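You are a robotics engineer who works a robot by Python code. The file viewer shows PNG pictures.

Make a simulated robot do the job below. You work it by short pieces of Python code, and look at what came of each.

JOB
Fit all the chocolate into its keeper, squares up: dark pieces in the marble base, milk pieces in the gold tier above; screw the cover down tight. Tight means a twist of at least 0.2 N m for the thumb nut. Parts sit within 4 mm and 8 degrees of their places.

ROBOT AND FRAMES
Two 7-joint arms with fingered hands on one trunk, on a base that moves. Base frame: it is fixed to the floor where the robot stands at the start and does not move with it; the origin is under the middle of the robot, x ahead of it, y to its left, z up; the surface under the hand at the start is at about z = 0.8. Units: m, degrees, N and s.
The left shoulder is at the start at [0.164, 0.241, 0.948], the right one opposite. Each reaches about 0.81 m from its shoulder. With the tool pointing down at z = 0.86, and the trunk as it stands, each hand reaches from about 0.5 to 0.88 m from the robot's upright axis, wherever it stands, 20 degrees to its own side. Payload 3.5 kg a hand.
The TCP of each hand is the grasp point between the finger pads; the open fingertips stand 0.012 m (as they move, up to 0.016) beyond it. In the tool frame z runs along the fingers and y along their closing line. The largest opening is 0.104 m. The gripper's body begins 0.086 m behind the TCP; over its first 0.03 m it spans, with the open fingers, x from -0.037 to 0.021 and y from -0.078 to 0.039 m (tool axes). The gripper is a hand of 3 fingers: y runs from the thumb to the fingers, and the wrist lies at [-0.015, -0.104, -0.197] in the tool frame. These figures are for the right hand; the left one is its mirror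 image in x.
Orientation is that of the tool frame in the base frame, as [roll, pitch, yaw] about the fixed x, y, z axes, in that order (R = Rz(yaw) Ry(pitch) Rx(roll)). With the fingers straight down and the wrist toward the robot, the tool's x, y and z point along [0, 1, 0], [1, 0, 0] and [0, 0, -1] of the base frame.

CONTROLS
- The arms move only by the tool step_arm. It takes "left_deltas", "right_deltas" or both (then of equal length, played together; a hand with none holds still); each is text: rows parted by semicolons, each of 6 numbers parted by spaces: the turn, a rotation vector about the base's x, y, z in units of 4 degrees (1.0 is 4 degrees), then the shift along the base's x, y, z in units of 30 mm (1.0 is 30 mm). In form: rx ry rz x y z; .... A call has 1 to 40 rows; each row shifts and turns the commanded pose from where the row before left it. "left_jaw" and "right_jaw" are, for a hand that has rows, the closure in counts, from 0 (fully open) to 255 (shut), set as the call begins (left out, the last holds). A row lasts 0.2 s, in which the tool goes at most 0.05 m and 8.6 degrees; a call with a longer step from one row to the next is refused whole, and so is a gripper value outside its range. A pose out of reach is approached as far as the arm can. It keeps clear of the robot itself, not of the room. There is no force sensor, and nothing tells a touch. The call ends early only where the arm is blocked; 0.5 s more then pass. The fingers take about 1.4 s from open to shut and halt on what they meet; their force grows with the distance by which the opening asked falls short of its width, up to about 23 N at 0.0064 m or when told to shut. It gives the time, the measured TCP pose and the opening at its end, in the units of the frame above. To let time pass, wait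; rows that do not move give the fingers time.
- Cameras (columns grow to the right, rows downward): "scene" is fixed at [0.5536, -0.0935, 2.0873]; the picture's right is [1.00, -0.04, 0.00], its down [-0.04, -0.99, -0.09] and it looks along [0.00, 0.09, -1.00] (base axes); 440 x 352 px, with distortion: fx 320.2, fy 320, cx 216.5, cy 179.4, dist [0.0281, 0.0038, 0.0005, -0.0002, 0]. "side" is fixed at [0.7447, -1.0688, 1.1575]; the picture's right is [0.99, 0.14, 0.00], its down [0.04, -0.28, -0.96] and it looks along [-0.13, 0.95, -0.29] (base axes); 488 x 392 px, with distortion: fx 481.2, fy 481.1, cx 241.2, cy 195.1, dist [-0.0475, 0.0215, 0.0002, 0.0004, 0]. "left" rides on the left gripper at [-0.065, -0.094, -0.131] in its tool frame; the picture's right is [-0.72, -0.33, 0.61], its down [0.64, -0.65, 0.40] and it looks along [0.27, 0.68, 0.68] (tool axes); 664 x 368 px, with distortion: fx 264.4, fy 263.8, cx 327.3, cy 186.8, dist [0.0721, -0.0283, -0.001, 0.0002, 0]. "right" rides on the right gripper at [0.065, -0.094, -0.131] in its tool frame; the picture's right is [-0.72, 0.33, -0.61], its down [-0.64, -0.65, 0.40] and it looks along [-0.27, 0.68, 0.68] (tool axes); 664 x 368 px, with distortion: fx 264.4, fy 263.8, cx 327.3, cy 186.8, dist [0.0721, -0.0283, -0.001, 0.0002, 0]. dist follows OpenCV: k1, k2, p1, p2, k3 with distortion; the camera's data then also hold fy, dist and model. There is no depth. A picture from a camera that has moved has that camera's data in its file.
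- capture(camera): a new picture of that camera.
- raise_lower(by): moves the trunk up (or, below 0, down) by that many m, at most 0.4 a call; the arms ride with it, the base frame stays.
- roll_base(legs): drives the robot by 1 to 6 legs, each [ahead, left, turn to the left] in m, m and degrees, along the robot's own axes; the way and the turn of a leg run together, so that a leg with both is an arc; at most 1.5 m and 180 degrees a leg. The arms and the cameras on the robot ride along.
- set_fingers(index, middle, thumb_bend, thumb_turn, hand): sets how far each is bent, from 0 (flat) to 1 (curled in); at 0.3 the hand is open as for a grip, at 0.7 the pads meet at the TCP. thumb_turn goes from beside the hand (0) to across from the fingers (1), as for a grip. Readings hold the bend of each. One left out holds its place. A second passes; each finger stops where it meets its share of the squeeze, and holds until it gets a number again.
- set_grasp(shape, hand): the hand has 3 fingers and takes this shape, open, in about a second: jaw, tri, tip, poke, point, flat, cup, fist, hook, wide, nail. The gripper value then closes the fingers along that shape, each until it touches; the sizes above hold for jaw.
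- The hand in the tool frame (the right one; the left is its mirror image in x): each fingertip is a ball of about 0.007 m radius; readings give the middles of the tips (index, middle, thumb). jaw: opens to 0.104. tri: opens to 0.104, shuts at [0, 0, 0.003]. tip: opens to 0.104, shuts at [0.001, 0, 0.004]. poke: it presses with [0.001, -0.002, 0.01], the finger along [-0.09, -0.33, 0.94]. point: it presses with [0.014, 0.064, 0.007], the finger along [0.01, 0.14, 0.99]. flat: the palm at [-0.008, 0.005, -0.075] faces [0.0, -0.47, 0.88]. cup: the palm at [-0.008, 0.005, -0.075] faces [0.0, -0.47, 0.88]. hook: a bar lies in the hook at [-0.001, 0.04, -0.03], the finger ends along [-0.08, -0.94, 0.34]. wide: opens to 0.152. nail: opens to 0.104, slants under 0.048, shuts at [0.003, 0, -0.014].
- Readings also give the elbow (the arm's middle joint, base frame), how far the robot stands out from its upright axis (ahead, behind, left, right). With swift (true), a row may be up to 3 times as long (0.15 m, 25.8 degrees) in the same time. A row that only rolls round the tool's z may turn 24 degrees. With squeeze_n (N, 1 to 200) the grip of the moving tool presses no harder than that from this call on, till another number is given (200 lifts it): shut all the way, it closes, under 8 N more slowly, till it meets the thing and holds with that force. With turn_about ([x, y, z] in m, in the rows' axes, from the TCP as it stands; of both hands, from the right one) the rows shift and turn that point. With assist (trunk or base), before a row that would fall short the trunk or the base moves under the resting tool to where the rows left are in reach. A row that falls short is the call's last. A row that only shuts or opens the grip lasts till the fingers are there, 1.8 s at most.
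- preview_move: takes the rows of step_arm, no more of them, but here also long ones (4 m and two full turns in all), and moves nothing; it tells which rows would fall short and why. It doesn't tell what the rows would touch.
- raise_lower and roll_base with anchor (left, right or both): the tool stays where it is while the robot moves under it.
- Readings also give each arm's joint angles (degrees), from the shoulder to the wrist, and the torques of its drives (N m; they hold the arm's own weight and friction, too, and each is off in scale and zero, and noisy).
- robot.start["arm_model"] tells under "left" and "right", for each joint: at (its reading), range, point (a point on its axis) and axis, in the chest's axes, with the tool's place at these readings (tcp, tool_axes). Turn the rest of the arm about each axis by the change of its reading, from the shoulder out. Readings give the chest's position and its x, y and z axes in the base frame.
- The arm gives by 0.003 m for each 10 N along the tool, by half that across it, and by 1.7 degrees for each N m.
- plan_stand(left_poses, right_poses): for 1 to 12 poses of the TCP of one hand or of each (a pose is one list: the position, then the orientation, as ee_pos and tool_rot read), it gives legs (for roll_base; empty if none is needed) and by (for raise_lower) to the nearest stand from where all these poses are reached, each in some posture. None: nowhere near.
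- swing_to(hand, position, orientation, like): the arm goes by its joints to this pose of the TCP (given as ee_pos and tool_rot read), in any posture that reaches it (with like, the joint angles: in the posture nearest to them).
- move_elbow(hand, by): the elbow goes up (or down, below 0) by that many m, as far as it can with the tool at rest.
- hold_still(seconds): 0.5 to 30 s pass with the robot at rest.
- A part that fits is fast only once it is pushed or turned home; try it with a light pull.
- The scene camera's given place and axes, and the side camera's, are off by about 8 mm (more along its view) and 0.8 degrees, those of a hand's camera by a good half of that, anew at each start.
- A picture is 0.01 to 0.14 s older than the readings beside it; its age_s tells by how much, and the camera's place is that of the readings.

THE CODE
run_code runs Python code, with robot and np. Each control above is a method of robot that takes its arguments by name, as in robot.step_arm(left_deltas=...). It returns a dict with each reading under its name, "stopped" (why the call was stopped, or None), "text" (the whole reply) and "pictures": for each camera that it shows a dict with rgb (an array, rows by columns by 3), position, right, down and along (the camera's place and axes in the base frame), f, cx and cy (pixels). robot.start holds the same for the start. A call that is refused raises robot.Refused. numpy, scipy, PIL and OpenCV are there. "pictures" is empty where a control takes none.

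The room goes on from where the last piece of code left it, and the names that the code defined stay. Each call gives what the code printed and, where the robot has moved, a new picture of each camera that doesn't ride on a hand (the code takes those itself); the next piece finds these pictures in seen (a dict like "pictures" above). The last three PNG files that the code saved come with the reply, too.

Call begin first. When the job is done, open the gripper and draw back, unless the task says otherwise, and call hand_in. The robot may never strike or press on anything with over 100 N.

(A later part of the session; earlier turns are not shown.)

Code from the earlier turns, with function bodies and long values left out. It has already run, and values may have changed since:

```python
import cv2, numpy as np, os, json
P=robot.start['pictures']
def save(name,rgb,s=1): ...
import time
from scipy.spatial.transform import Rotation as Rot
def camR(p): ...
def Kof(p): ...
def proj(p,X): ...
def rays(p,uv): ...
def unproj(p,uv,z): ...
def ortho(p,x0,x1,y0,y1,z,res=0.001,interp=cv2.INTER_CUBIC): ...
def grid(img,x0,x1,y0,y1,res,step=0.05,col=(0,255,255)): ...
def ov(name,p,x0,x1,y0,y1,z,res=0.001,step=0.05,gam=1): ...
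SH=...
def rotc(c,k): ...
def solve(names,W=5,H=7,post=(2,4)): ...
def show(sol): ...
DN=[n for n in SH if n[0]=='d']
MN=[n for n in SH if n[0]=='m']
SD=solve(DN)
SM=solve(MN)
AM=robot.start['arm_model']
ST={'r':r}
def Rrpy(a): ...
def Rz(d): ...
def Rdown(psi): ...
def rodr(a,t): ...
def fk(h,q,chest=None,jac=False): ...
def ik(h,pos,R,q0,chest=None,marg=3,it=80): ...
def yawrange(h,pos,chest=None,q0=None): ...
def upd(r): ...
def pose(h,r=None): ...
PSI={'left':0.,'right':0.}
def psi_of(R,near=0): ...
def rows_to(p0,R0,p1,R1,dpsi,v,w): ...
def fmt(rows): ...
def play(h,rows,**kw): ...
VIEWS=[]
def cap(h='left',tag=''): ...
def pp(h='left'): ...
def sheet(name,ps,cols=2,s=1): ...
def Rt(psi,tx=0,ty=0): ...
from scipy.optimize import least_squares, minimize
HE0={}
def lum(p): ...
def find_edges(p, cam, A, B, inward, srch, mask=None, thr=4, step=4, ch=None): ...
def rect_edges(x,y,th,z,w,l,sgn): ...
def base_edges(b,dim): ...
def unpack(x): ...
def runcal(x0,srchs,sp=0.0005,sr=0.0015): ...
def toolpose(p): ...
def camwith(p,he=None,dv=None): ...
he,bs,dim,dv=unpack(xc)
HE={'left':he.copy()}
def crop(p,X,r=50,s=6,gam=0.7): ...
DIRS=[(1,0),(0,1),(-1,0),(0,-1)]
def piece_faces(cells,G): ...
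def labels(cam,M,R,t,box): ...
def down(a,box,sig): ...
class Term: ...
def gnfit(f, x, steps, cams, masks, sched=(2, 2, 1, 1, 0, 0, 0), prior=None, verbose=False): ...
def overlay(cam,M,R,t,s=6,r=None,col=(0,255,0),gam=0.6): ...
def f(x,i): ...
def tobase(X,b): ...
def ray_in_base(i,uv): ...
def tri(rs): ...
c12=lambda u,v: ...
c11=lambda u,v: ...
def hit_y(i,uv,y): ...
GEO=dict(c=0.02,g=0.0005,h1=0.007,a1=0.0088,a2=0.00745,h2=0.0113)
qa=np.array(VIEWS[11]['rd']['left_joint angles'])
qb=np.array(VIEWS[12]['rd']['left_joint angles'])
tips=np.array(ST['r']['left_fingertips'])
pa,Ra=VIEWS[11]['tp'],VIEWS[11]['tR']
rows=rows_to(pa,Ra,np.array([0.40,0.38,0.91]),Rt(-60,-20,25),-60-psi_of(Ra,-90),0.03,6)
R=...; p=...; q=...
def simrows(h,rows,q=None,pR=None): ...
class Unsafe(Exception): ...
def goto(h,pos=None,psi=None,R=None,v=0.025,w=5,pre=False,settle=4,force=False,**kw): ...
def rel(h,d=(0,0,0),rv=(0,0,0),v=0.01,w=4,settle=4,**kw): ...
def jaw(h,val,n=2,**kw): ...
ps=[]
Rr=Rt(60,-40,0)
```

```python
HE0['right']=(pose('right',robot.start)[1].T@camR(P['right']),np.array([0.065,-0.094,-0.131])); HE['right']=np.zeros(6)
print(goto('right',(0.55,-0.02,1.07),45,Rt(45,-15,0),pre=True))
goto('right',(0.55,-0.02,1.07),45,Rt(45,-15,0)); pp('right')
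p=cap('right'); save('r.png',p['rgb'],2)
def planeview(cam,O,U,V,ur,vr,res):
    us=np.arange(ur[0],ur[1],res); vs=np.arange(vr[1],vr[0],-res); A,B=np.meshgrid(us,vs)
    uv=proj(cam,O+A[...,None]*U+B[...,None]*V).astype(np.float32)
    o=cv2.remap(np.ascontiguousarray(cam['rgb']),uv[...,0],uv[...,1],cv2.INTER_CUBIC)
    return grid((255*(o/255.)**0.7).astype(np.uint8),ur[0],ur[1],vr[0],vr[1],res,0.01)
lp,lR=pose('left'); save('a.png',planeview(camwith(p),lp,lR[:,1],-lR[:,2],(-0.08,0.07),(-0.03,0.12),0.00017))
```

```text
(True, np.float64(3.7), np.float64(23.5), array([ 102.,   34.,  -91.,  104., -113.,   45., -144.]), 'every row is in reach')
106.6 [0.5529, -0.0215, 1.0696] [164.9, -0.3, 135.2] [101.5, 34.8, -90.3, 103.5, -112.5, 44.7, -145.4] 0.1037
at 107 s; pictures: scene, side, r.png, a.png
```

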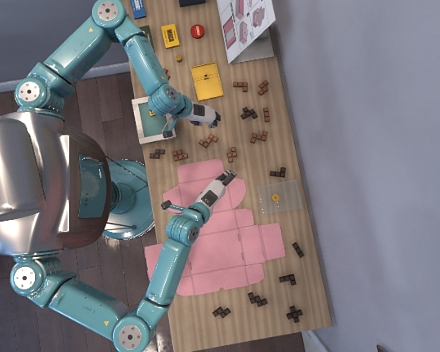

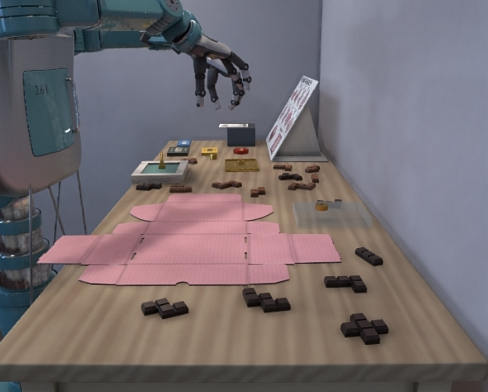

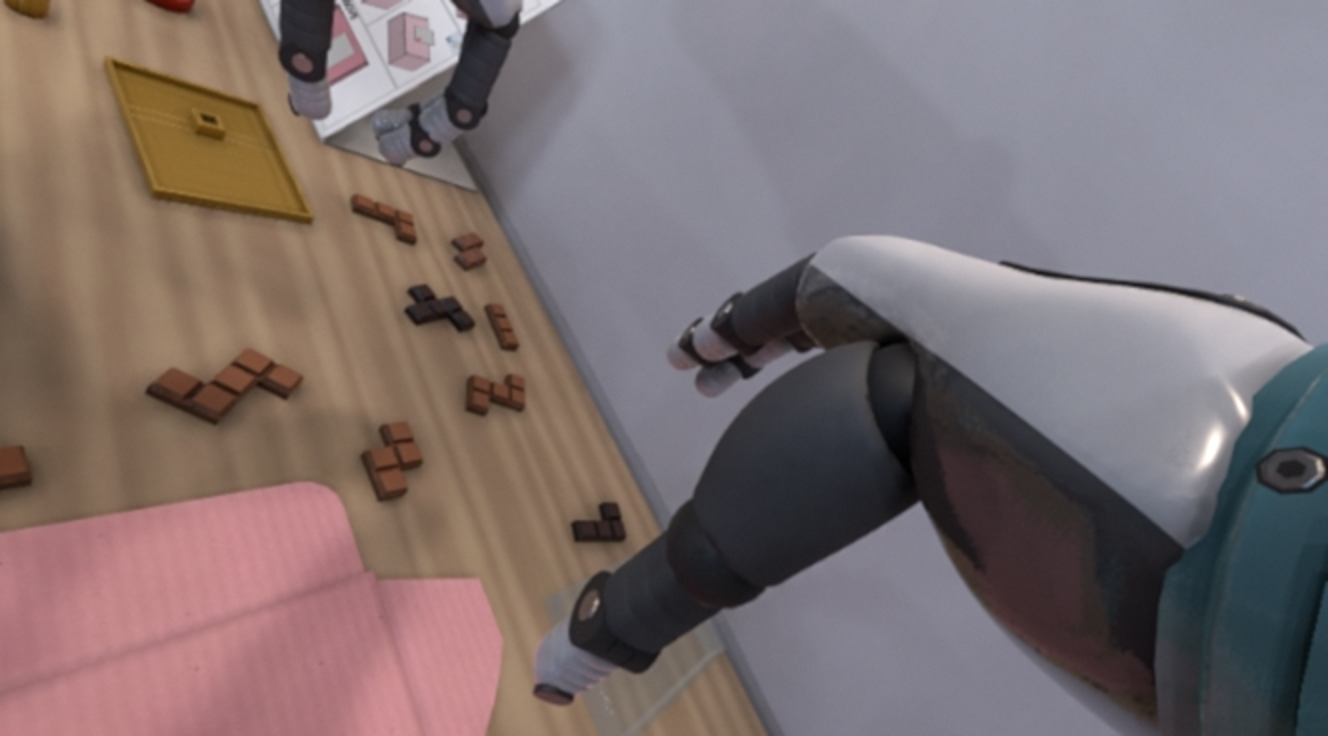

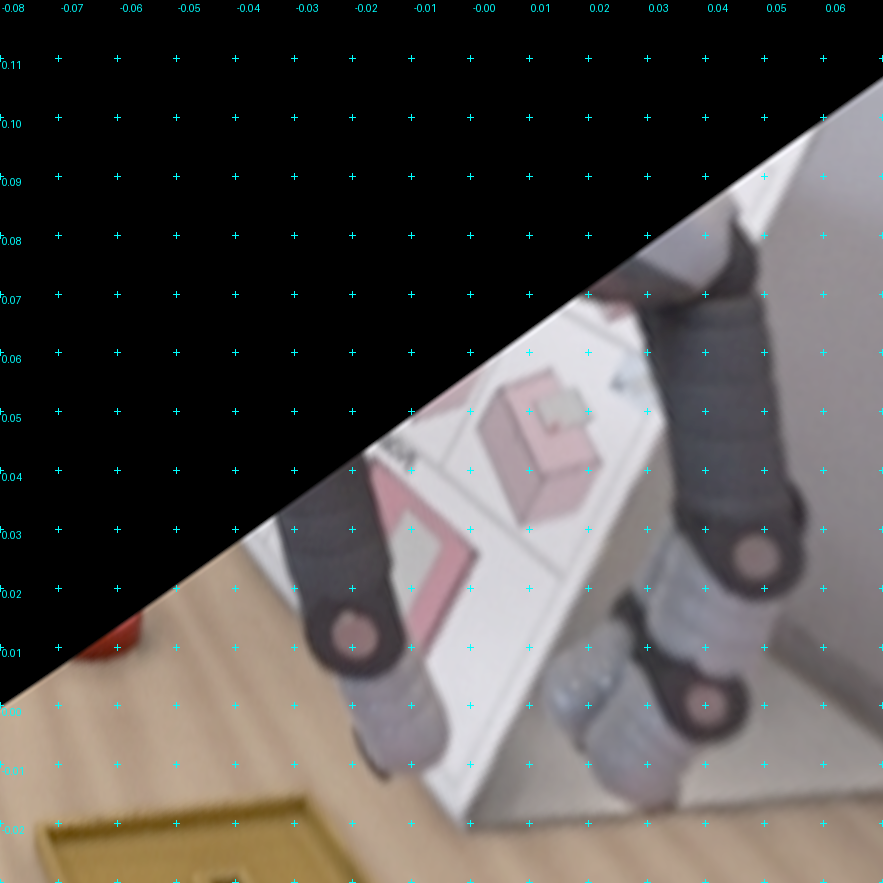

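```python
goto('right',(0.50,-0.28,1.10),20); pp('right')
DIM=np.array([0.8266,0.1007,0.1407,0.1456,0.1855]); BASE=np.array(bs[1]); BASE0=np.array(bs[0])
def handmask(p):
    w=p['rd'][p['h']+'_width']
    m=np.zeros((368,664),np.uint8)
    body=np.array([(0,300),(280,258),(410,228),(480,240),(500,330),(560,420),(600,520),(520,570),(440,560),(380,540),(330,620),(180,736),(0,736)])/2
    cv2.fillPoly(m,[body.astype(np.int32)],1)
    cam=camwith(p); sx=1
    if p['h']=='right': m=m[:,::-1].copy(); m=np.roll(m,-9,1); m[:,-9:]=m[:,-10:-9]; sx=-1
    for ch in fingerchains(p['rd'],p['h']):
        for (a,ra),(b,rb) in zip(ch[:-1],ch[1:]):
            for s in np.linspace(0,1,8):
                X=cam['TP']+cam['TR']@(np.array(a)*(1-s)+np.array(b)*s); u=proj(cam,X); d=np.linalg.norm(X-cam['position']); z=(X-cam['position'])@cam['along']
                cv2.circle(m,(int(round(u[0])),int(round(u[1]))),int(np.ceil((ra*(1-s)+rb*s)*cam['f']*d/z/z+1.5)),1,-1)
    return m
def fingerchains(rd,h):
    T=np.array(rd[h+'_fingertips']); sx=1 if h=='left' else -1; out=[]
    for i in(0,1):
        t=T[i]; k=np.clip((0.059-t[1])/0.042,0,1.3); a=np.radians(5+42*k)
        if t[2]<-0.03: out.append([(t,.008),(t+[0,0.02,0.012],.009),(t+[0,0.04,0.0],.009)]); continue
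        j1=t+0.017*np.array([0,np.sin(a),-np.cos(a)]); j2=j1+0.025*np.array([0,np.sin(a*0.5),-np.cos(a*0.5)])
        out.append([(t,.0078),(j1,.009),(j2,.0095),(np.array([t[0]-0.003*sx,0.028,-0.078]),.011)])
    t=T[2]; k=np.clip((0.059+t[1])/0.042,0,1.3); a=np.radians(-5+32*k)
    j1=t+0.019*np.array([0,-np.sin(a),-np.cos(a)]); j2=np.array([0,-0.046+0.008*k,-0.048])
    out.append([(t,.008),(j1,.0095),(j2,.012),(np.array([0,-0.03,-0.085]),.017)])
    return out
def fit_rects(p,edges,x0,mask,srchs=(8,4,2),zsig=0.001,ch=None,thr=4):
    cam=camwith(p); x=np.r_[x0[:3],0.]
    for srch in srchs:
        obs=[find_edges(p,cam,*e,srch,mask,step=4,ch=ch,thr=thr) for e in edges(x)]; O=np.vstack(obs)
        def res(x):
            X=np.vstack([A+(B-A)*o[:,:1] for (A,B,_),o in zip(edges(x),obs)])
            return np.r_[((proj(cam,X)-O[:,1:3])*O[:,3:5]).sum(1)/0.3,x[3]/zsig]
        s=least_squares(res,x,loss='cauchy',x_scale=[1e-3,1e-3,1,1e-3]); x=s.x
    r=np.abs(res(x)[:-1])*0.3
    return x,np.median(r),[len(o) for o in obs]
def bedges(x): return base_edges(x[:3],DIM+[x[3],0,0,0,0])
def locate_base(p,mask=None,srchs=(8,4,2),x0=None):
    return fit_rects(p,bedges,BASE if x0 is None else x0,handmask(p) if mask is None else mask,srchs)
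def draw_edges(im,cam,E,s=2,col=(0,255,0)):
    for A,B,_ in E:
        u=(proj(cam,A+(B-A)*np.linspace(0,1,12)[:,None])+.5)*s-.5
        if u.min()>-3000: cv2.polylines(im,[np.round(u*16).astype(np.int32)],False,col,1,cv2.LINE_AA,4)
    return im
def big(p,mask=None,s=2):
    im=cv2.resize(np.ascontiguousarray(p['rgb']),None,fx=s,fy=s,interpolation=cv2.INTER_CUBIC)
    if mask is not None:
        cs,_=cv2.findContours(cv2.resize(mask,None,fx=s,fy=s,interpolation=cv2.INTER_NEAREST),cv2.RETR_LIST,cv2.CHAIN_APPROX_SIMPLE); cv2.drawContours(im,cs,-1,(255,0,255),1)
    return im
def inbase(b,x,y,z=0): return np.array([b[0],b[1],0])+Rz(b[2])@[x,y,z]
goto('left',(0.50,0.27,0.98),-100); 
upd(robot.set_grasp(shape='tip',hand='left')); jaw('left',150,3)
post=inbase(BASE,0,0.02); print(post)
goto('left',(post[0],post[1],0.93),-141); pp()
p=cap(); m=handmask(p); x,e,n=locate_base(p); print(x,e,n)
save('l.png',draw_edges(big(p,m),camwith(p),bedges(x)))
```

```text
110.0 [0.4974, -0.2773, 1.0987] [-179.9, 0.1, 110.1] [109.8, 68.0, -88.7, 114.6, -97.6, 67.2, -150.6] 0.1037
goto err left [0.0016 0.0014 0.0034] 0.3
[0.3021 0.3075 0.    ]
120.8 [0.3025, 0.3059, 0.9269] [179.9, 0.1, -51.0] [80.5, 74.0, -87.1, 115.3, 116.8, -87.6, -103.0] 0.0421
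[0.3048 0.2866 9.2189 0.0001] 0.07119758952376841 [10, 39, 34, 32, 17, 25, 52, 36]
at 121 s; pictures: scene, side, l.png
```

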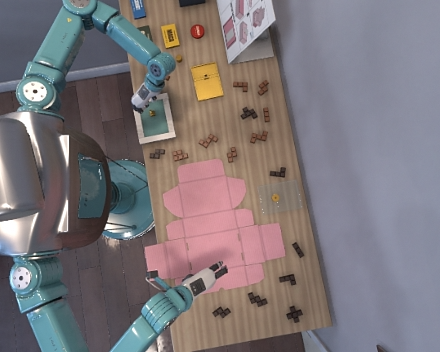

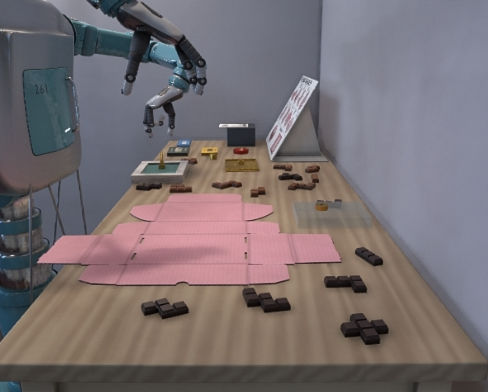

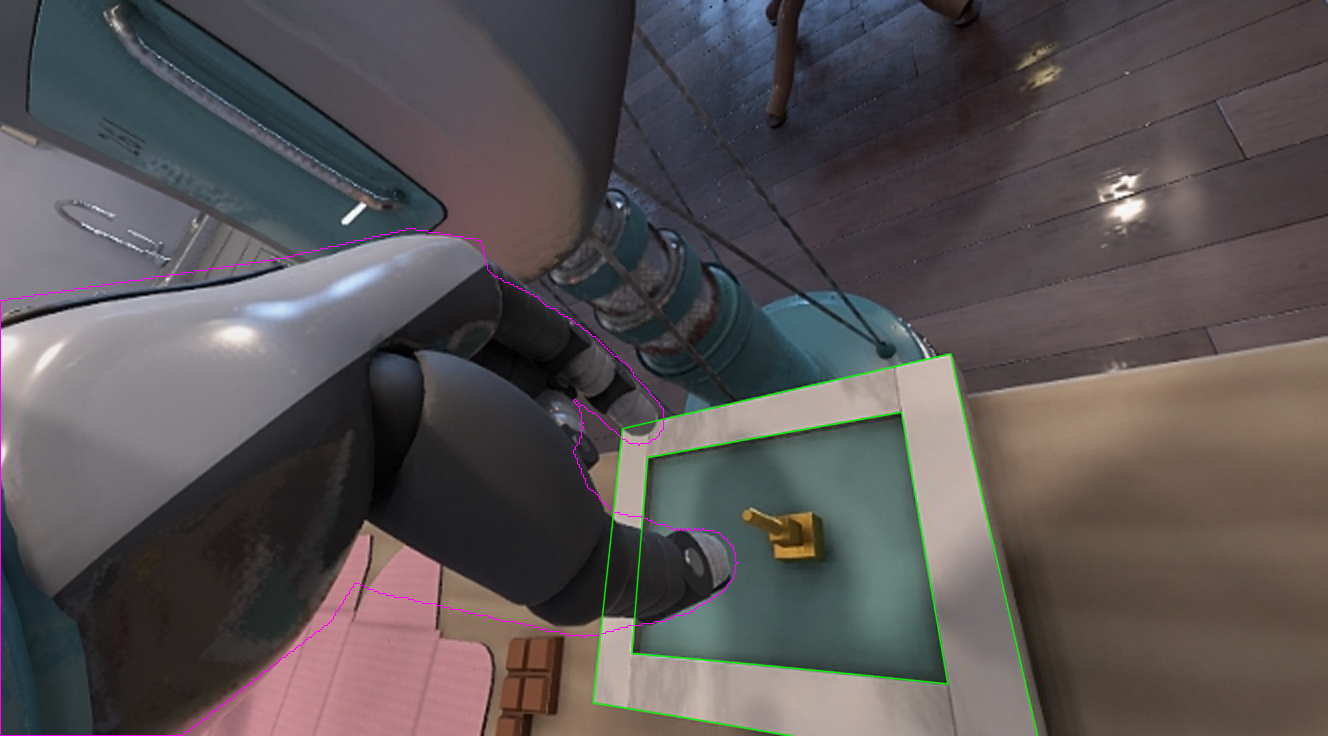

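```python
upd(robot.set_grasp(shape='tri',hand='left')); jaw('left',150,3)
BASE=x[:3].copy(); post=inbase(BASE,0,0.02); B1=BASE.copy()
goto('left',(post[0],post[1],0.90),-128,settle=6); pp()
goto('left',(post[0],post[1],0.845),-128,v=0.01,settle=6); pp()
p=cap(); x,e,n=locate_base(p); print(x,e,n)
save('l.png',draw_edges(big(p),camwith(p),bedges(x)))
```

```text
125.9 [0.3, 0.3065, 0.9003] [-179.9, 0.1, -38.0] [76.4, 77.5, -88.0, 115.6, 115.7, -77.6, -97.5] 0.0418
128.4 [0.3012, 0.3061, 0.8474] [-179.9, 0.1, -38.0] [70.0, 73.7, -90.4, 110.2, 112.1, -71.7, -102.2] 0.0418
[0.3053 0.2868 9.1321 0.0003] 0.0983692379817428 [0, 22, 46, 21, 0, 37, 63, 37]
at 128 s; pictures: scene, side, l.png
```

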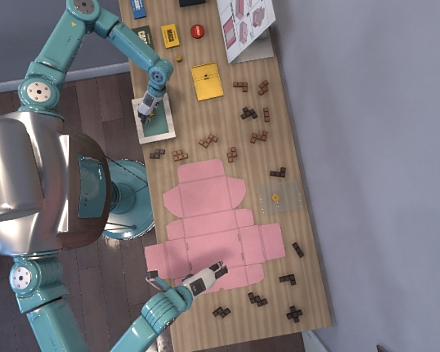

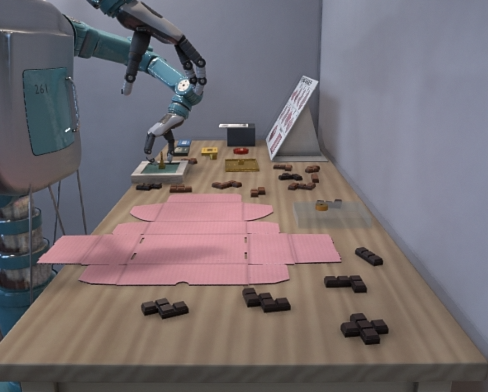

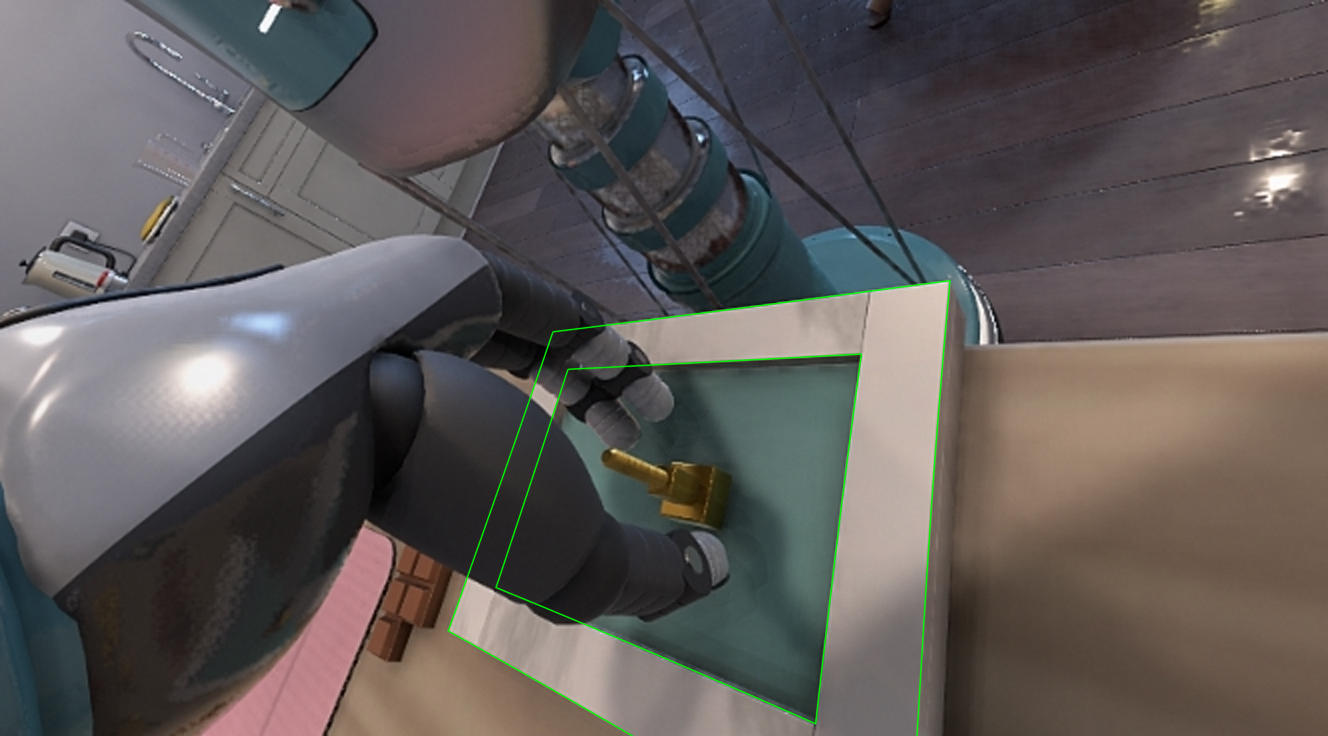

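```python
rel('left',(0,0,-0.011),v=0.005,settle=6); pp()
dirn=(BASE0-BASE)[:2]; dirn=np.r_[dirn/np.linalg.norm(dirn),0]
rel('left',np.array([0.616,0.788,0])*0.013,v=0.004); pp()
for k in range(3):
    rel('left',dirn*0.008,v=0.003); pp()
    p=cap(); x,e,n=locate_base(p,srchs=(16,10,4,2)); BASE=x[:3].copy(); print(x,e,n,ST['r']['left_fingertips'])
save('l.png',draw_edges(big(p),camwith(p),bedges(x)))
```

```text
130.3 [0.3031, 0.3057, 0.8363] [-179.9, 0.1, -38.0] [68.8, 72.7, -90.7, 108.7, 111.6, -70.6, -103.2] 0.0418
132.0 [0.3119, 0.3177, 0.8383] [180.0, 0.1, -38.0] [69.1, 72.4, -90.0, 105.9, 112.7, -72.4, -105.2] 0.0419
133.9 [0.3152, 0.3189, 0.8346] [179.8, 0.2, -38.2] [69.0, 71.8, -89.9, 104.1, 113.3, -73.3, -106.5] 0.0434
[ 0.3059  0.286   9.3073 -0.0006] 0.07669230968890557 [0, 5, 43, 21, 0, 31, 69, 38] [[-0.0096, 0.0305, 0.0036], [0.0085, 0.0287, 0.004], [0.0006, -0.029, 0.0033]]
135.8 [0.3194, 0.3241, 0.8343] [179.6, 0.2, -38.3] [69.0, 71.3, -89.6, 102.5, 113.7, -74.2, -107.5] 0.042
[ 0.3117  0.2912  7.701  -0.0004] 0.0742715897363658 [0, 7, 43, 22, 0, 33, 68, 39] [[-0.0082, 0.0278, 0.0038], [0.0088, 0.0283, 0.004], [0.0006, -0.029, 0.0033]]
137.2 [0.3255, 0.3297, 0.8342] [179.6, 0.3, -38.2] [69.2, 70.9, -89.2, 100.6, 114.2, -75.1, -108.7] 0.0425
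[ 0.3173  0.2966  6.0633 -0.0007] 0.0762713890748552 [0, 6, 44, 22, 0, 27, 68, 41] [[-0.0081, 0.0276, 0.004], [0.0088, 0.0282, 0.0045], [0.0006, -0.029, 0.0033]]
at 137 s; pictures: scene, side, l.png
```

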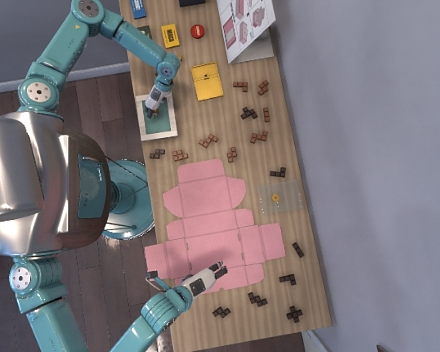

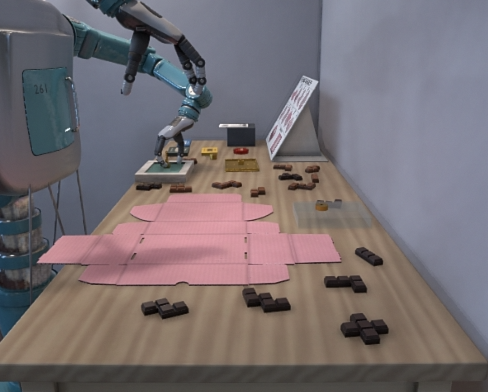

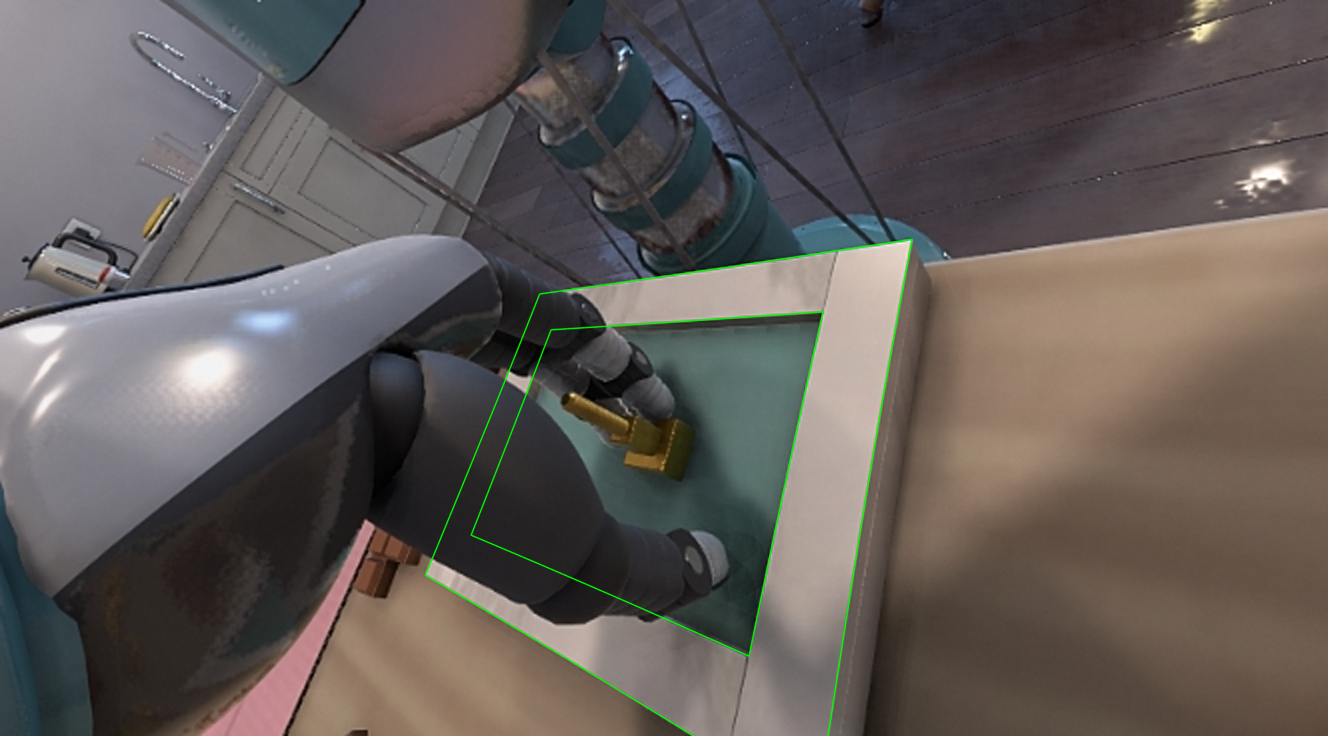

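```python
for k in range(3):
    rel('left',dirn*0.008,v=0.003)
    p=cap(); x,e,n=locate_base(p,srchs=(16,10,4,2)); BASE=x[:3].copy(); print(x,e)
rel('left',-np.array([0.616,0.788,0])*0.012,v=0.004); rel('left',(0,0,0.075),v=0.015,settle=8); pp()
p=cap(); x,e,n=locate_base(p,srchs=(8,4,2)); BASE=x[:3].copy(); print(x,e,np.linalg.norm((BASE-BASE0)[:2]),np.linalg.norm((BASE-B1)[:2]))
save('l.png',draw_edges(big(p),camwith(p),bedges(x)))
```

```text
[ 0.3225  0.3015  4.6075 -0.0009] 0.06531901340901358
[ 0.3297  0.3051  3.2131 -0.0001] 0.07111285220182115
[ 0.3342  0.3106  2.1878 -0.0003] 0.061964918392619965
146.4 [0.3366, 0.3401, 0.9094] [180.0, 0.2, -38.0] [77.7, 74.7, -85.5, 104.2, 118.1, -84.6, -103.7] 0.042
[ 0.3339  0.3112  2.1291 -0.0009] 0.062380168280261244 0.03710299606942695 0.03811956257788759
at 146 s; pictures: scene, side, l.png
```

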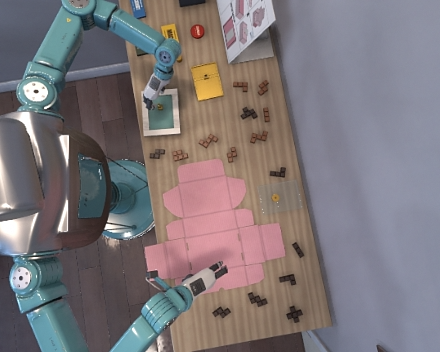

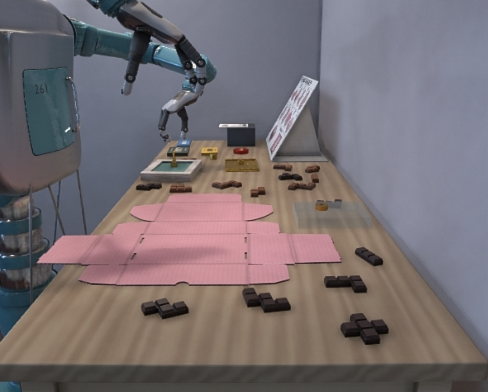

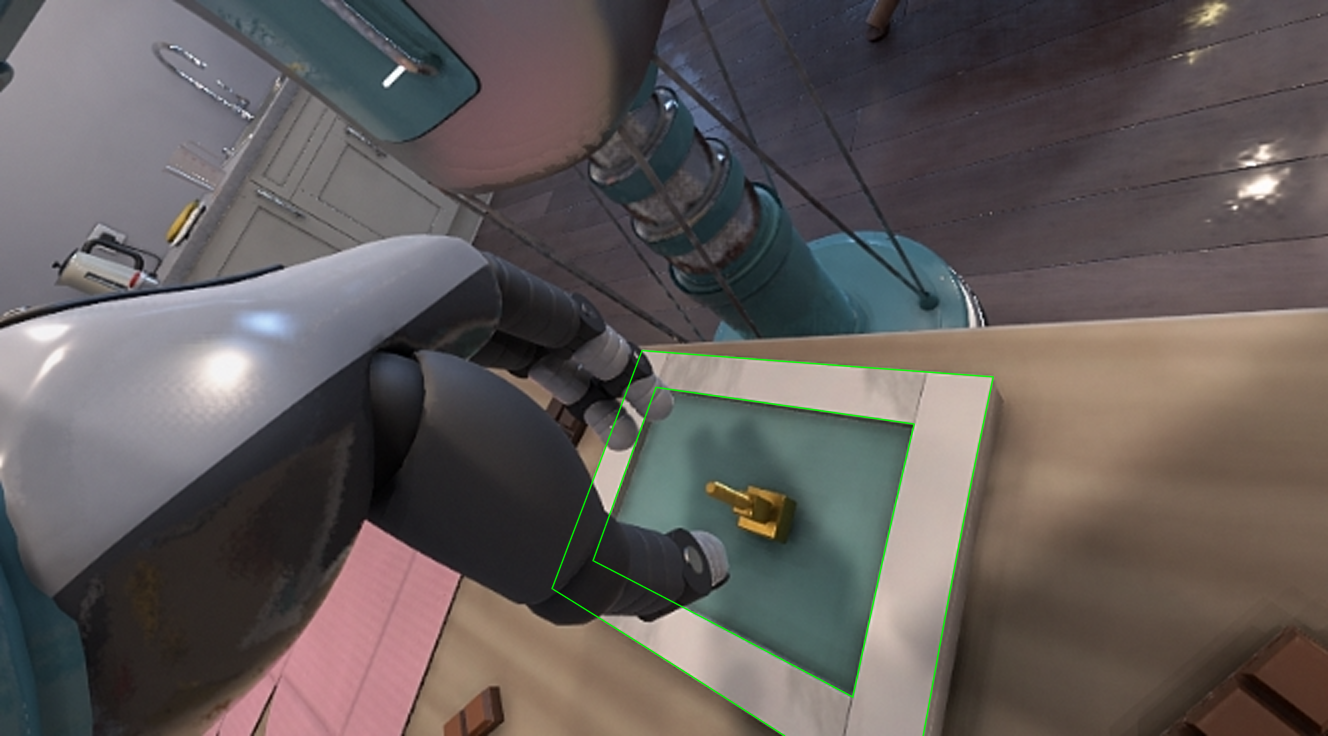

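```python
def tcp_vs_base(h='left'):
    p=cap(h); x,e,n=locate_base(p,srchs=(4,2)); c=camwith(p)
    return (tobase(c['TP'],x)-[0,0,x[3]])*1000, psi_of(c['TR'],PSI[h])-x[2]
a0,y0=tcp_vs_base()
def rep(s):
    a,y=tcp_vs_base(); print(s,(a-a0).round(2),round(y-y0,2),ST['r']['clock'])
for k in range(2): upd(robot.hold_still(seconds=1)); rep('hold')
rel('left',(0,0,0)); rep('zero')
for d in[(1,0,0),(1,0,0),(-1,0,0),(-1,0,0),(0,0.4,0),(0,0.4,0),(0,-0.4,0),(0,-0.4,0),(0,0,-5),(0,0,-5)]:
    rel('left',np.array(d)/1000,settle=3); rep(str(d)); 
    upd(robot.hold_still(seconds=1)); rep('   hold')
```

```text
hold [0.01 0.04 0.02] 0.01 147.4
hold [0.01 0.04 0.02] 0.01 148.4
zero [0.01 0.03 0.02] 0.01 149.5
(1, 0, 0) [ 1.92 -0.19  0.11] 0.02 150.4
   hold [ 1.82 -0.2   0.03] 0.02 151.4
(1, 0, 0) [ 2.77 -1.2  -1.01] 0.03 152.3
   hold [ 2.78 -1.22 -0.95] 0.03 153.3
(-1, 0, 0) [ 1.78 -1.22 -0.95] 0.01 154.2
   hold [ 1.85 -1.23 -0.94] 0.0 155.2
(-1, 0, 0) [ 0.8  -1.1  -0.93] 0.01 156.1
   hold [ 0.83 -1.07 -0.92] 0.01 157.1
(0, 0.4, 0) [ 0.84 -1.08 -0.92] 0.01 158.0
   hold [ 0.83 -1.07 -0.92] 0.01 159.0
(0, 0.4, 0) [ 0.84 -1.08 -0.91] 0.01 159.9
   hold [ 0.82 -1.07 -0.94] 0.01 160.9
(0, -0.4, 0) [ 0.84 -1.08 -0.92] 0.01 161.8
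   hold [ 0.82 -1.08 -0.92] 0.01 162.8
(0, -0.4, 0) [ 1.94 -1.07 -0.98] 0.02 163.7
   hold [ 1.89 -1.1  -1.01] 0.02 164.7
(0, 0, -5) [ 1.89 -1.48 -6.11] 0.03 165.6
   hold [ 1.91 -1.47 -5.94] 0.02 166.6
(0, 0, -5) [  1.92  -1.54 -10.85] 0.01 167.5
   hold [  1.85  -1.51 -10.75] 0.03 168.5
at 169 s; pictures: scene, side
```

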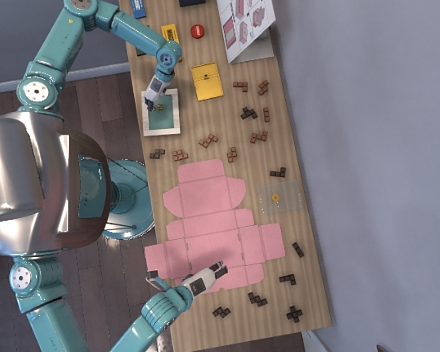

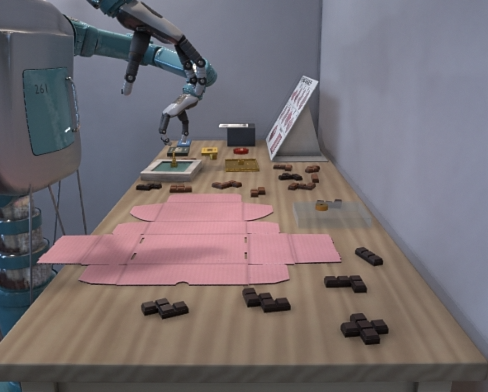

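```python
def truetcp(h='left'):
    p=cap(h); x,e,n=locate_base(p,srchs=(4,2)); c=camwith(p)
    return inbase(BASE,*(tobase(c['TP'],x)-[0,0,x[3]]))*1000
rng=np.random.default_rng(0); LOG=[]
rel('left',(0,0,0.01))
tr=truetcp()
for k in range(16):
    d=rng.uniform(-1.5,1.5,3).round(1); rd=pose('left')[0]*1000
    rel('left',d/1000,settle=5); t2=truetcp(); rd2=pose('left')[0]*1000
    LOG.append((d,rd,tr,rd2,t2)); print('d',d,'read+d',(rd+d).round(1),'true+d',(tr+d).round(1),'-> true',t2.round(2),'read',rd2.round(1)); tr=t2
```

```text
d [ 0.4 -0.7 -1.4] read+d [340.6 337.2 909.5] true+d [340.2 337.2 908.4] -> true [340.8  337.93 908.73] read [340.2 338.2 908.5]
d [-1.5  0.9  1.2] read+d [338.7 339.1 909.7] true+d [339.3 338.8 909.9] -> true [339.52 338.75 909.81] read [339.4 337.7 909.1]
d [0.3 0.7 0.1] read+d [339.7 338.4 909.2] true+d [339.8 339.4 909.9] -> true [339.7  339.84 909.73] read [339.9 340.3 909.6]
d [ 1.3  0.9 -1.5] read+d [341.2 341.2 908.1] true+d [341.  340.7 908.2] -> true [340.91 340.74 908.73] read [340.8 341.1 909.5]
d [ 1.1 -1.4  0.7] read+d [341.9 339.7 910.2] true+d [342.  339.3 909.4] -> true [342.14 338.71 909.77] read [341.6 338.7 909.3]
d [-1.   1.1  0.1] read+d [340.6 339.8 909.4] true+d [341.1 339.8 909.9] -> true [340.76 340.33 909.72] read [339.9 340.8 910.4]
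d [-0.6 -0.2 -1.4] read+d [339.3 340.6 909. ] true+d [340.2 340.1 908.3] -> true [339.92 340.46 908.3 ] read [340.2 341.4 909.5]
d [-1.1  0.5  0.4] read+d [339.1 341.9 909.9] true+d [338.8 341.  908.7] -> true [338.82 340.42 908.4 ] read [340.1 341.3 907.3]
d [ 0.3 -0.3  1.5] read+d [340.4 341.  908.8] true+d [339.1 340.1 909.9] -> true [338.66 340.46 909.77] read [338.8 341.  909.1]
d [1.4 0.6 0.5] read+d [340.2 341.6 909.6] true+d [340.1 341.1 910.3] -> true [340.12 340.48 910.08] read [340.1 340.1 909.7]
d [ 0.6 -0.3 -1.1] read+d [340.7 339.8 908.6] true+d [340.7 340.2 909. ] -> true [341.09 340.44 909.09] read [341.9 340.8 909.8]
d [ 0.7  0.1 -0.6] read+d [342.6 340.9 909.2] true+d [341.8 340.5 908.5] -> true [341.16 341.47 909.06] read [341.9 342.6 908.3]
d [-0.   1.2  1.3] read+d [341.9 343.8 909.6] true+d [341.2 342.7 910.4] -> true [342.4  342.26 910.4 ] read [342.7 342.7 910.1]
d [-0.4  0.2 -0.5] read+d [342.3 342.9 909.6] true+d [342.  342.5 909.9] -> true [341.17 342.4  910.42] read [340.8 342.7 911. ]
d [ 0.3 -0.5 -0.3] read+d [341.1 342.2 910.7] true+d [341.5 341.9 910.1] -> true [341.92 341.24 909.5 ] read [341.8 341.8 909.7]
d [ 1.2 -0.8  0.4] read+d [343.  341.  910.1] true+d [343.1 340.4 909.9] -> true [342.89 340.42 910.45] read [343.9 339.7 910.6]
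at 190 s; pictures: scene, side
```

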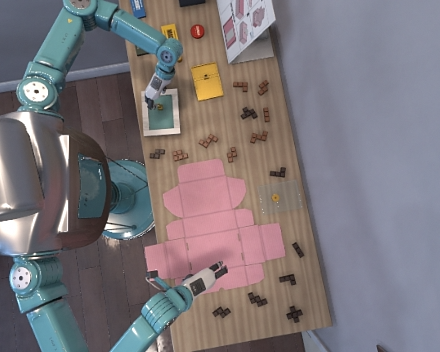

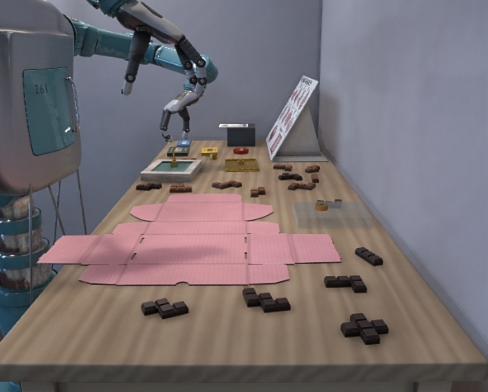

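```python
import itertools, functools
FX=9.2
def grasps(cells):
    # in mm, cell frame; returns dicts: k (tool y = DIRS[k]), lateral t, faces
    out=[]; C=np.array(cells,float)*20; com=C.mean(0)
    for k in range(4):
        ey=np.array(DIRS[k],float); ex=np.array([-ey[1],ey[0]])   # tool x = ey turned left
        a=C@ex; b=C@ey; cols=sorted(set(a))
        def face(t,s):
            near=[c for c in cols if abs(c-t)<=10]
            if not near: return None
            top={c:max(s*b[a==c]) for c in cols}; f=max(top[c] for c in near)
            same=[c for c in cols if top[c]==f]; c0=min((c for c in near if top[c]==f),key=lambda c:abs(c-t))
            lo=hi=c0
            while lo-20 in same: lo-=20
            while hi+20 in same: hi+=20
            m=min(t-(lo-9.5),hi+9.5-t)
            for c in cols:
                if top[c]>f: m=min(m,abs(c-t)-9.5-7+1.5)
            return s*(f+9.5),m
        for t in np.arange(min(a)-10,max(a)+10.1,1.):
            f1,f2,th=face(t-FX,1),face(t+FX,1),face(t,-1)
            if None in(f1,f2,th) or f1[0]!=f2[0]: continue
            m=min(f1[1],f2[1],th[1])
            if m<2.5: continue
            out.append(dict(k=k,t=t,w=f1[0]-th[0],m=m,off=t-com@ex,c=ex*t+ey*(f1[0]+th[0])/2))
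    return out
gx=np.arange(-80,80.1,1.); gy=np.arange(-100,100.1,1.); GX,GY=np.meshgrid(gx,gy)
def hmap(cells,rim=6.0,post=True,wall=None):
    H=np.zeros_like(GX); o=(abs(GX)>=50.5)|(abs(GY)>=70.5); H[o]=rim
    if wall: H[(abs(GX)>50.5+wall)|(abs(GY)>70.5+wall)]=-5
    for (i,j) in cells:
        d=np.maximum(abs(GX-(i-2)*20),abs(GY-(j-3)*20)); H=np.maximum(H,np.where(d<=7.6,11.3,np.where(d<=8.5,9,np.where(d<=10,7,0))))
    d=np.maximum(abs(GX),abs(GY-20)); H[d<=10]=11.5; H[d<=5]=25.5; H[np.hypot(GX,GY-20)<=4]=54 if post is True else post
    return H
def spheres(w,op=2.5):
    S=[]; k=(104-w)/85
    for sx in(-1,1):
        a=np.radians(5+42*k)
        for o in(0,op):
            for s in np.linspace(0,17,5): S.append((sx*FX,w/2+7+o+s*np.sin(a),s*np.cos(a),7.2+s/17*1.0))
            for s in np.linspace(6,25,4): S.append((sx*FX,w/2+7+o+17*np.sin(a)+s*np.sin(a/2),17*np.cos(a)+s*np.cos(a/2),9))
    a=np.radians(-5+32*k)
    for o in(0,op):
        for s in np.linspace(0,50,11): S.append((0,-(w/2+7+o+s*np.sin(a)),1+s*np.cos(a),7.5+s/50*4.5))
    return np.array(S)
def minball(g,H):
    ey=np.array(DIRS[g['k']],float); ex=np.array([-ey[1],ey[0]]); z=0
    for x,y,dz,r in spheres(g['w']):
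        c=g['c']+ex*x+ey*y-[40,60]; i0,j0=int(c[0]+80),int(c[1]+100)
        sl=(slice(max(j0-13,0),j0+14),slice(max(i0-13,0),i0+14)); d2=(GX[sl]-c[0])**2+(GY[sl]-c[1])**2; m=d2<r*r
        if m.any(): z=max(z,(H[sl][m]+np.sqrt(r*r-d2[m])).max()-dz)
    return z
SOL={**SD[0],**SM[0]}
for n in SH:
    G=grasps(list(SOL[n][0])); s=''
    for k in range(4):
        for w in sorted(set(g['w'] for g in G if g['k']==k)):
            gg=[g for g in G if g['k']==k and g['w']==w]; g=min(gg,key=lambda g:abs(g['off'])*0.3-min(g['m'],5))
            s+=' | k%d w%d off%.0f m%.1f'%(k,w,g['off'],g['m'])
    print(n,s)
```

```text
dS  | k0 w39 off-4 m4.3 | k2 w39 off-4 m4.3
dF  | k2 w39 off-11 m2.5 | k3 w59 off-4 m4.3
dL  | k0 w59 off0 m4.5 | k1 w19 off14 m4.8 | k3 w19 off-5 m5.0 | k3 w39 off10 m4.5
dI  | k0 w19 off0 m20.3 | k2 w19 off0 m20.3
dJ  | k0 w59 off0 m4.5 | k1 w19 off5 m5.0 | k1 w39 off-10 m4.5 | k3 w19 off-14 m4.8
dW  | k2 w39 off-8 m4.3 | k3 w39 off8 m4.3
dZ  | k1 w39 off4 m4.3 | k3 w39 off4 m4.3
dX 
mT  | k1 w39 off0 m9.5
mJ  | k0 w19 off-14 m4.8 | k1 w59 off0 m4.5 | k2 w19 off5 m5.0 | k2 w39 off-10 m4.5
mS  | k1 w39 off-4 m4.3 | k3 w39 off-4 m4.3
mI  | k1 w19 off0 m20.3 | k3 w19 off0 m20.3
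mS5  | k0 w39 off-15 m4.5 | k1 w59 off-4 m4.3 | k2 w39 off-15 m4.5 | k3 w59 off-4 m4.3
mZ5  | k0 w59 off4 m4.3 | k1 w39 off15 m4.5 | k2 w59 off4 m4.3 | k3 w39 off15 m4.5
mZ  | k0 w39 off4 m4.3 | k2 w39 off4 m4.3
mP  | k0 w39 off0 m13.5 | k2 w39 off1 m5.3 | k3 w59 off3 m4.5
at 190 s; pictures: none, as the robot has not moved
```

```python
import inspect
def grasps2(cells,mmin=0.2):
    out=[]; C=np.array(cells,float)*20; com=C.mean(0)
    for k in range(4):
        ey=np.array(DIRS[k],float); ex=np.array([-ey[1],ey[0]])
        a=C@ex; b=C@ey; cols=sorted(set(a))
        def face(t,s):
            near=[c for c in cols if abs(c-t)<=10]
            if not near: return None
            top={c:max(s*b[a==c]) for c in cols}; f=max(top[c] for c in near)
            same=[c for c in cols if top[c]==f]; c0=min((c for c in near if top[c]==f),key=lambda c:abs(c-t))
            lo=hi=c0
            while lo-20 in same: lo-=20
            while hi+20 in same: hi+=20
            m=min(t-(lo-9.5),hi+9.5-t)
            for c in cols:
                if top[c]>f: m=min(m,abs(c-t)-9.5-7+1.5)
            return s*(f+9.5),m
        for t in np.arange(min(a)-10,max(a)+10.1,1.):
            f1,f2,th=face(t-FX,1),face(t+FX,1),face(t,-1)
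            if None in(f1,f2,th) or f1[0]!=f2[0]: continue
            m=min(f1[1],f2[1],th[1])
            if m<mmin or (m<3.5 and t%20!=0) or abs(t-com@ex)>11: continue
            out.append(dict(k=k,t=t,w=f1[0]-th[0],m=m,off=t-com@ex,c=ex*t+ey*(f1[0]+th[0])/2))
    return out
GR={n:grasps2(list(SOL[n][0])) for n in SH}
def plan_order(names,ks=(0,2,3),**hk):
    H0=hmap([],**hk); Hs={n:hmap(list(SOL[n][0]),**hk) for n in names}
    Z={n:[dict(base=minball(g,H0),**{m:minball(g,Hs[m]) for m in names if m!=n}) if g['k'] in ks else None for g in GR[n]] for n in names}
    def best(n,placed):
        b=(1e9,None,0)
        for g,z in zip(GR[n],Z[n]):
            if z is None: continue
            zz=max([z['base']]+[z[m] for m in placed]); drop=max(0,zz-8)
            c=drop**2*0.3+(drop>6)*15+abs(g['off'])**2*0.08+(5-min(g['m'],5))*2
            if c<b[0]: b=(c,g,drop)
        return b
    @functools.lru_cache(None)
    def dp(placed):
        if len(placed)==len(names): return 0,()
        o=[]
        for n in names:
            if n in placed: continue
            c,g,d=best(n,placed); c2,rest=dp(placed|{n}); o.append((c+c2,((n,g,d),)+rest))
        return min(o,key=lambda x:x[0])
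    c,seq=dp(frozenset()); print('cost',c)
    for n,g,d in seq: print(n,'drop %.1f'%d,g)
    return seq,Z
t=time.time()
for ks in((0,2,3),(0,1,2,3)):
    a,ZD=plan_order(DN,ks); b,ZM=plan_order(MN,ks,wall=2.5,post=41)
print(time.time()-t)
```

```text
cost 182.10335790194893
dS drop 5.0 {'k': 3, 't': np.float64(80.0), 'w': np.float64(39.0), 'm': np.float64(0.29999999999999716), 'off': np.float64(10.0), 'c': array([80., 70.])}
dL drop 5.2 {'k': 0, 't': np.float64(5.0), 'w': np.float64(59.0), 'm': np.float64(4.5), 'off': np.float64(0.0), 'c': array([60.,  5.])}
dJ drop 5.2 {'k': 0, 't': np.float64(115.0), 'w': np.float64(59.0), 'm': np.float64(4.5), 'off': np.float64(0.0), 'c': array([ 60., 115.])}
dW drop 0.0 {'k': 3, 't': np.float64(24.0), 'w': np.float64(39.0), 'm': np.float64(4.300000000000001), 'off': np.float64(8.0), 'c': array([24., 70.])}
dI drop 4.5 {'k': 0, 't': np.float64(36.0), 'w': np.float64(19.0), 'm': np.float64(16.3), 'off': np.float64(-4.0), 'c': array([ 0., 36.])}
dZ drop 9.8 {'k': 2, 't': np.float64(-120.0), 'w': np.float64(39.0), 'm': np.float64(0.29999999999999716), 'off': np.float64(-10.0), 'c': array([ 10., 120.])}
dX drop 5.2 {'k': 0, 't': np.float64(40.0), 'w': np.float64(59.0), 'm': np.float64(0.29999999999999716), 'off': np.float64(0.0), 'c': array([60., 40.])}
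dF drop 9.8 {'k': 3, 't': np.float64(16.0), 'w': np.float64(59.0), 'm': np.float64(4.300000000000001), 'off': np.float64(-4.0), 'c': array([16., 20.])}
cost 147.05918609043718
mZ drop 0.0 {'k': 3, 't': np.float64(60.0), 'w': np.float64(39.0), 'm': np.float64(0.29999999999999716), 'off': np.float64(-10.0), 'c': array([60., 70.])}
mI drop 4.3 {'k': 3, 't': np.float64(60.0), 'w': np.float64(19.0), 'm': np.float64(20.299999999999997), 'off': np.float64(0.0), 'c': array([60.,  0.])}
mS5 drop 0.0 {'k': 3, 't': np.float64(16.0), 'w': np.float64(59.0), 'm': np.float64(4.300000000000001), 'off': np.float64(-4.0), 'c': array([16., 80.])}
mP drop 3.6 {'k': 2, 't': np.float64(-35.0), 'w': np.float64(39.0), 'm': np.float64(5.299999999999997), 'off': np.float64(1.0), 'c': array([70., 35.])}
mS drop 4.3 {'k': 3, 't': np.float64(16.0), 'w': np.float64(39.0), 'm': np.float64(4.300000000000001), 'off': np.float64(-4.0), 'c': array([16., 10.])}
mZ5 drop 9.8 {'k': 2, 't': np.float64(-36.0), 'w': np.float64(59.0), 'm': np.float64(4.299999999999997), 'off': np.float64(4.0), 'c': array([20., 36.])}
mT drop 4.3 {'k': 0, 't': np.float64(120.0), 'w': np.float64(59.0), 'm': np.float64(0.29999999999999716), 'off': np.float64(5.0), 'c': array([ 60., 120.])}
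mJ drop 9.8 {'k': 2, 't': np.float64(-100.0), 'w': np.float64(19.0), 'm': np.float64(5.0), 'off': np.float64(5.0), 'c': array([  0., 100.])}
cost 133.30083484497627
dL drop 5.2 {'k': 0, 't': np.float64(5.0), 'w': np.float64(59.0), 'm': np.float64(4.5), 'off': np.float64(0.0), 'c': array([60.,  5.])}
dS drop 0.0 {'k': 1, 't': np.float64(-60.0), 'w': np.float64(39.0), 'm': np.float64(0.29999999999999716), 'off': np.float64(10.0), 'c': array([60., 90.])}
dI drop 4.5 {'k': 0, 't': np.float64(40.0), 'w': np.float64(19.0), 'm': np.float64(20.299999999999997), 'off': np.float64(0.0), 'c': array([ 0., 40.])}
dJ drop 5.2 {'k': 0, 't': np.float64(115.0), 'w': np.float64(59.0), 'm': np.float64(4.5), 'off': np.float64(0.0), 'c': array([ 60., 115.])}
dZ drop 5.2 {'k': 1, 't': np.float64(-16.0), 'w': np.float64(39.0), 'm': np.float64(4.300000000000001), 'off': np.float64(4.0), 'c': array([ 16., 110.])}
dX drop 4.5 {'k': 2, 't': np.float64(-40.0), 'w': np.float64(59.0), 'm': np.float64(0.29999999999999716), 'off': np.float64(0.0), 'c': array([60., 40.])}
dF drop 5.2 {'k': 3, 't': np.float64(16.0), 'w': np.float64(59.0), 'm': np.float64(4.300000000000001), 'off': np.float64(-4.0), 'c': array([16., 20.])}
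dW drop 10.5 {'k': 3, 't': np.float64(24.0), 'w': np.float64(39.0), 'm': np.float64(4.300000000000001), 'off': np.float64(8.0), 'c': array([24., 70.])}
cost 139.5427973760672
mZ drop 0.0 {'k': 3, 't': np.float64(60.0), 'w': np.float64(39.0), 'm': np.float64(0.29999999999999716), 'off': np.float64(-10.0), 'c': array([60., 70.])}
mI drop 3.6 {'k': 1, 't': np.float64(-60.0), 'w': np.float64(19.0), 'm': np.float64(20.299999999999997), 'off': np.float64(0.0), 'c': array([60.,  0.])}
mP drop 3.6 {'k': 2, 't': np.float64(-35.0), 'w': np.float64(39.0), 'm': np.float64(5.299999999999997), 'off': np.float64(1.0), 'c': array([70., 35.])}
mS drop 3.6 {'k': 1, 't': np.float64(-24.0), 'w': np.float64(39.0), 'm': np.float64(4.300000000000001), 'off': np.float64(-4.0), 'c': array([24., 10.])}
mS5 drop 0.0 {'k': 1, 't': np.float64(-24.0), 'w': np.float64(59.0), 'm': np.float64(4.300000000000001), 'off': np.float64(-4.0), 'c': array([24., 80.])}
mZ5 drop 9.8 {'k': 2, 't': np.float64(-36.0), 'w': np.float64(59.0), 'm': np.float64(4.299999999999997), 'off': np.float64(4.0), 'c': array([20., 36.])}
mJ drop 4.3 {'k': 2, 't': np.float64(-115.0), 'w': np.float64(39.0), 'm': np.float64(4.5), 'off': np.float64(-10.0), 'c': array([ 10., 115.])}
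mT drop 9.8 {'k': 1, 't': np.float64(-60.0), 'w': np.float64(39.0), 'm': np.float64(9.5), 'off': np.float64(0.0), 'c': array([ 60., 110.])}
11.125787258148193
at 190 s; pictures: none, as the robot has not moved
```

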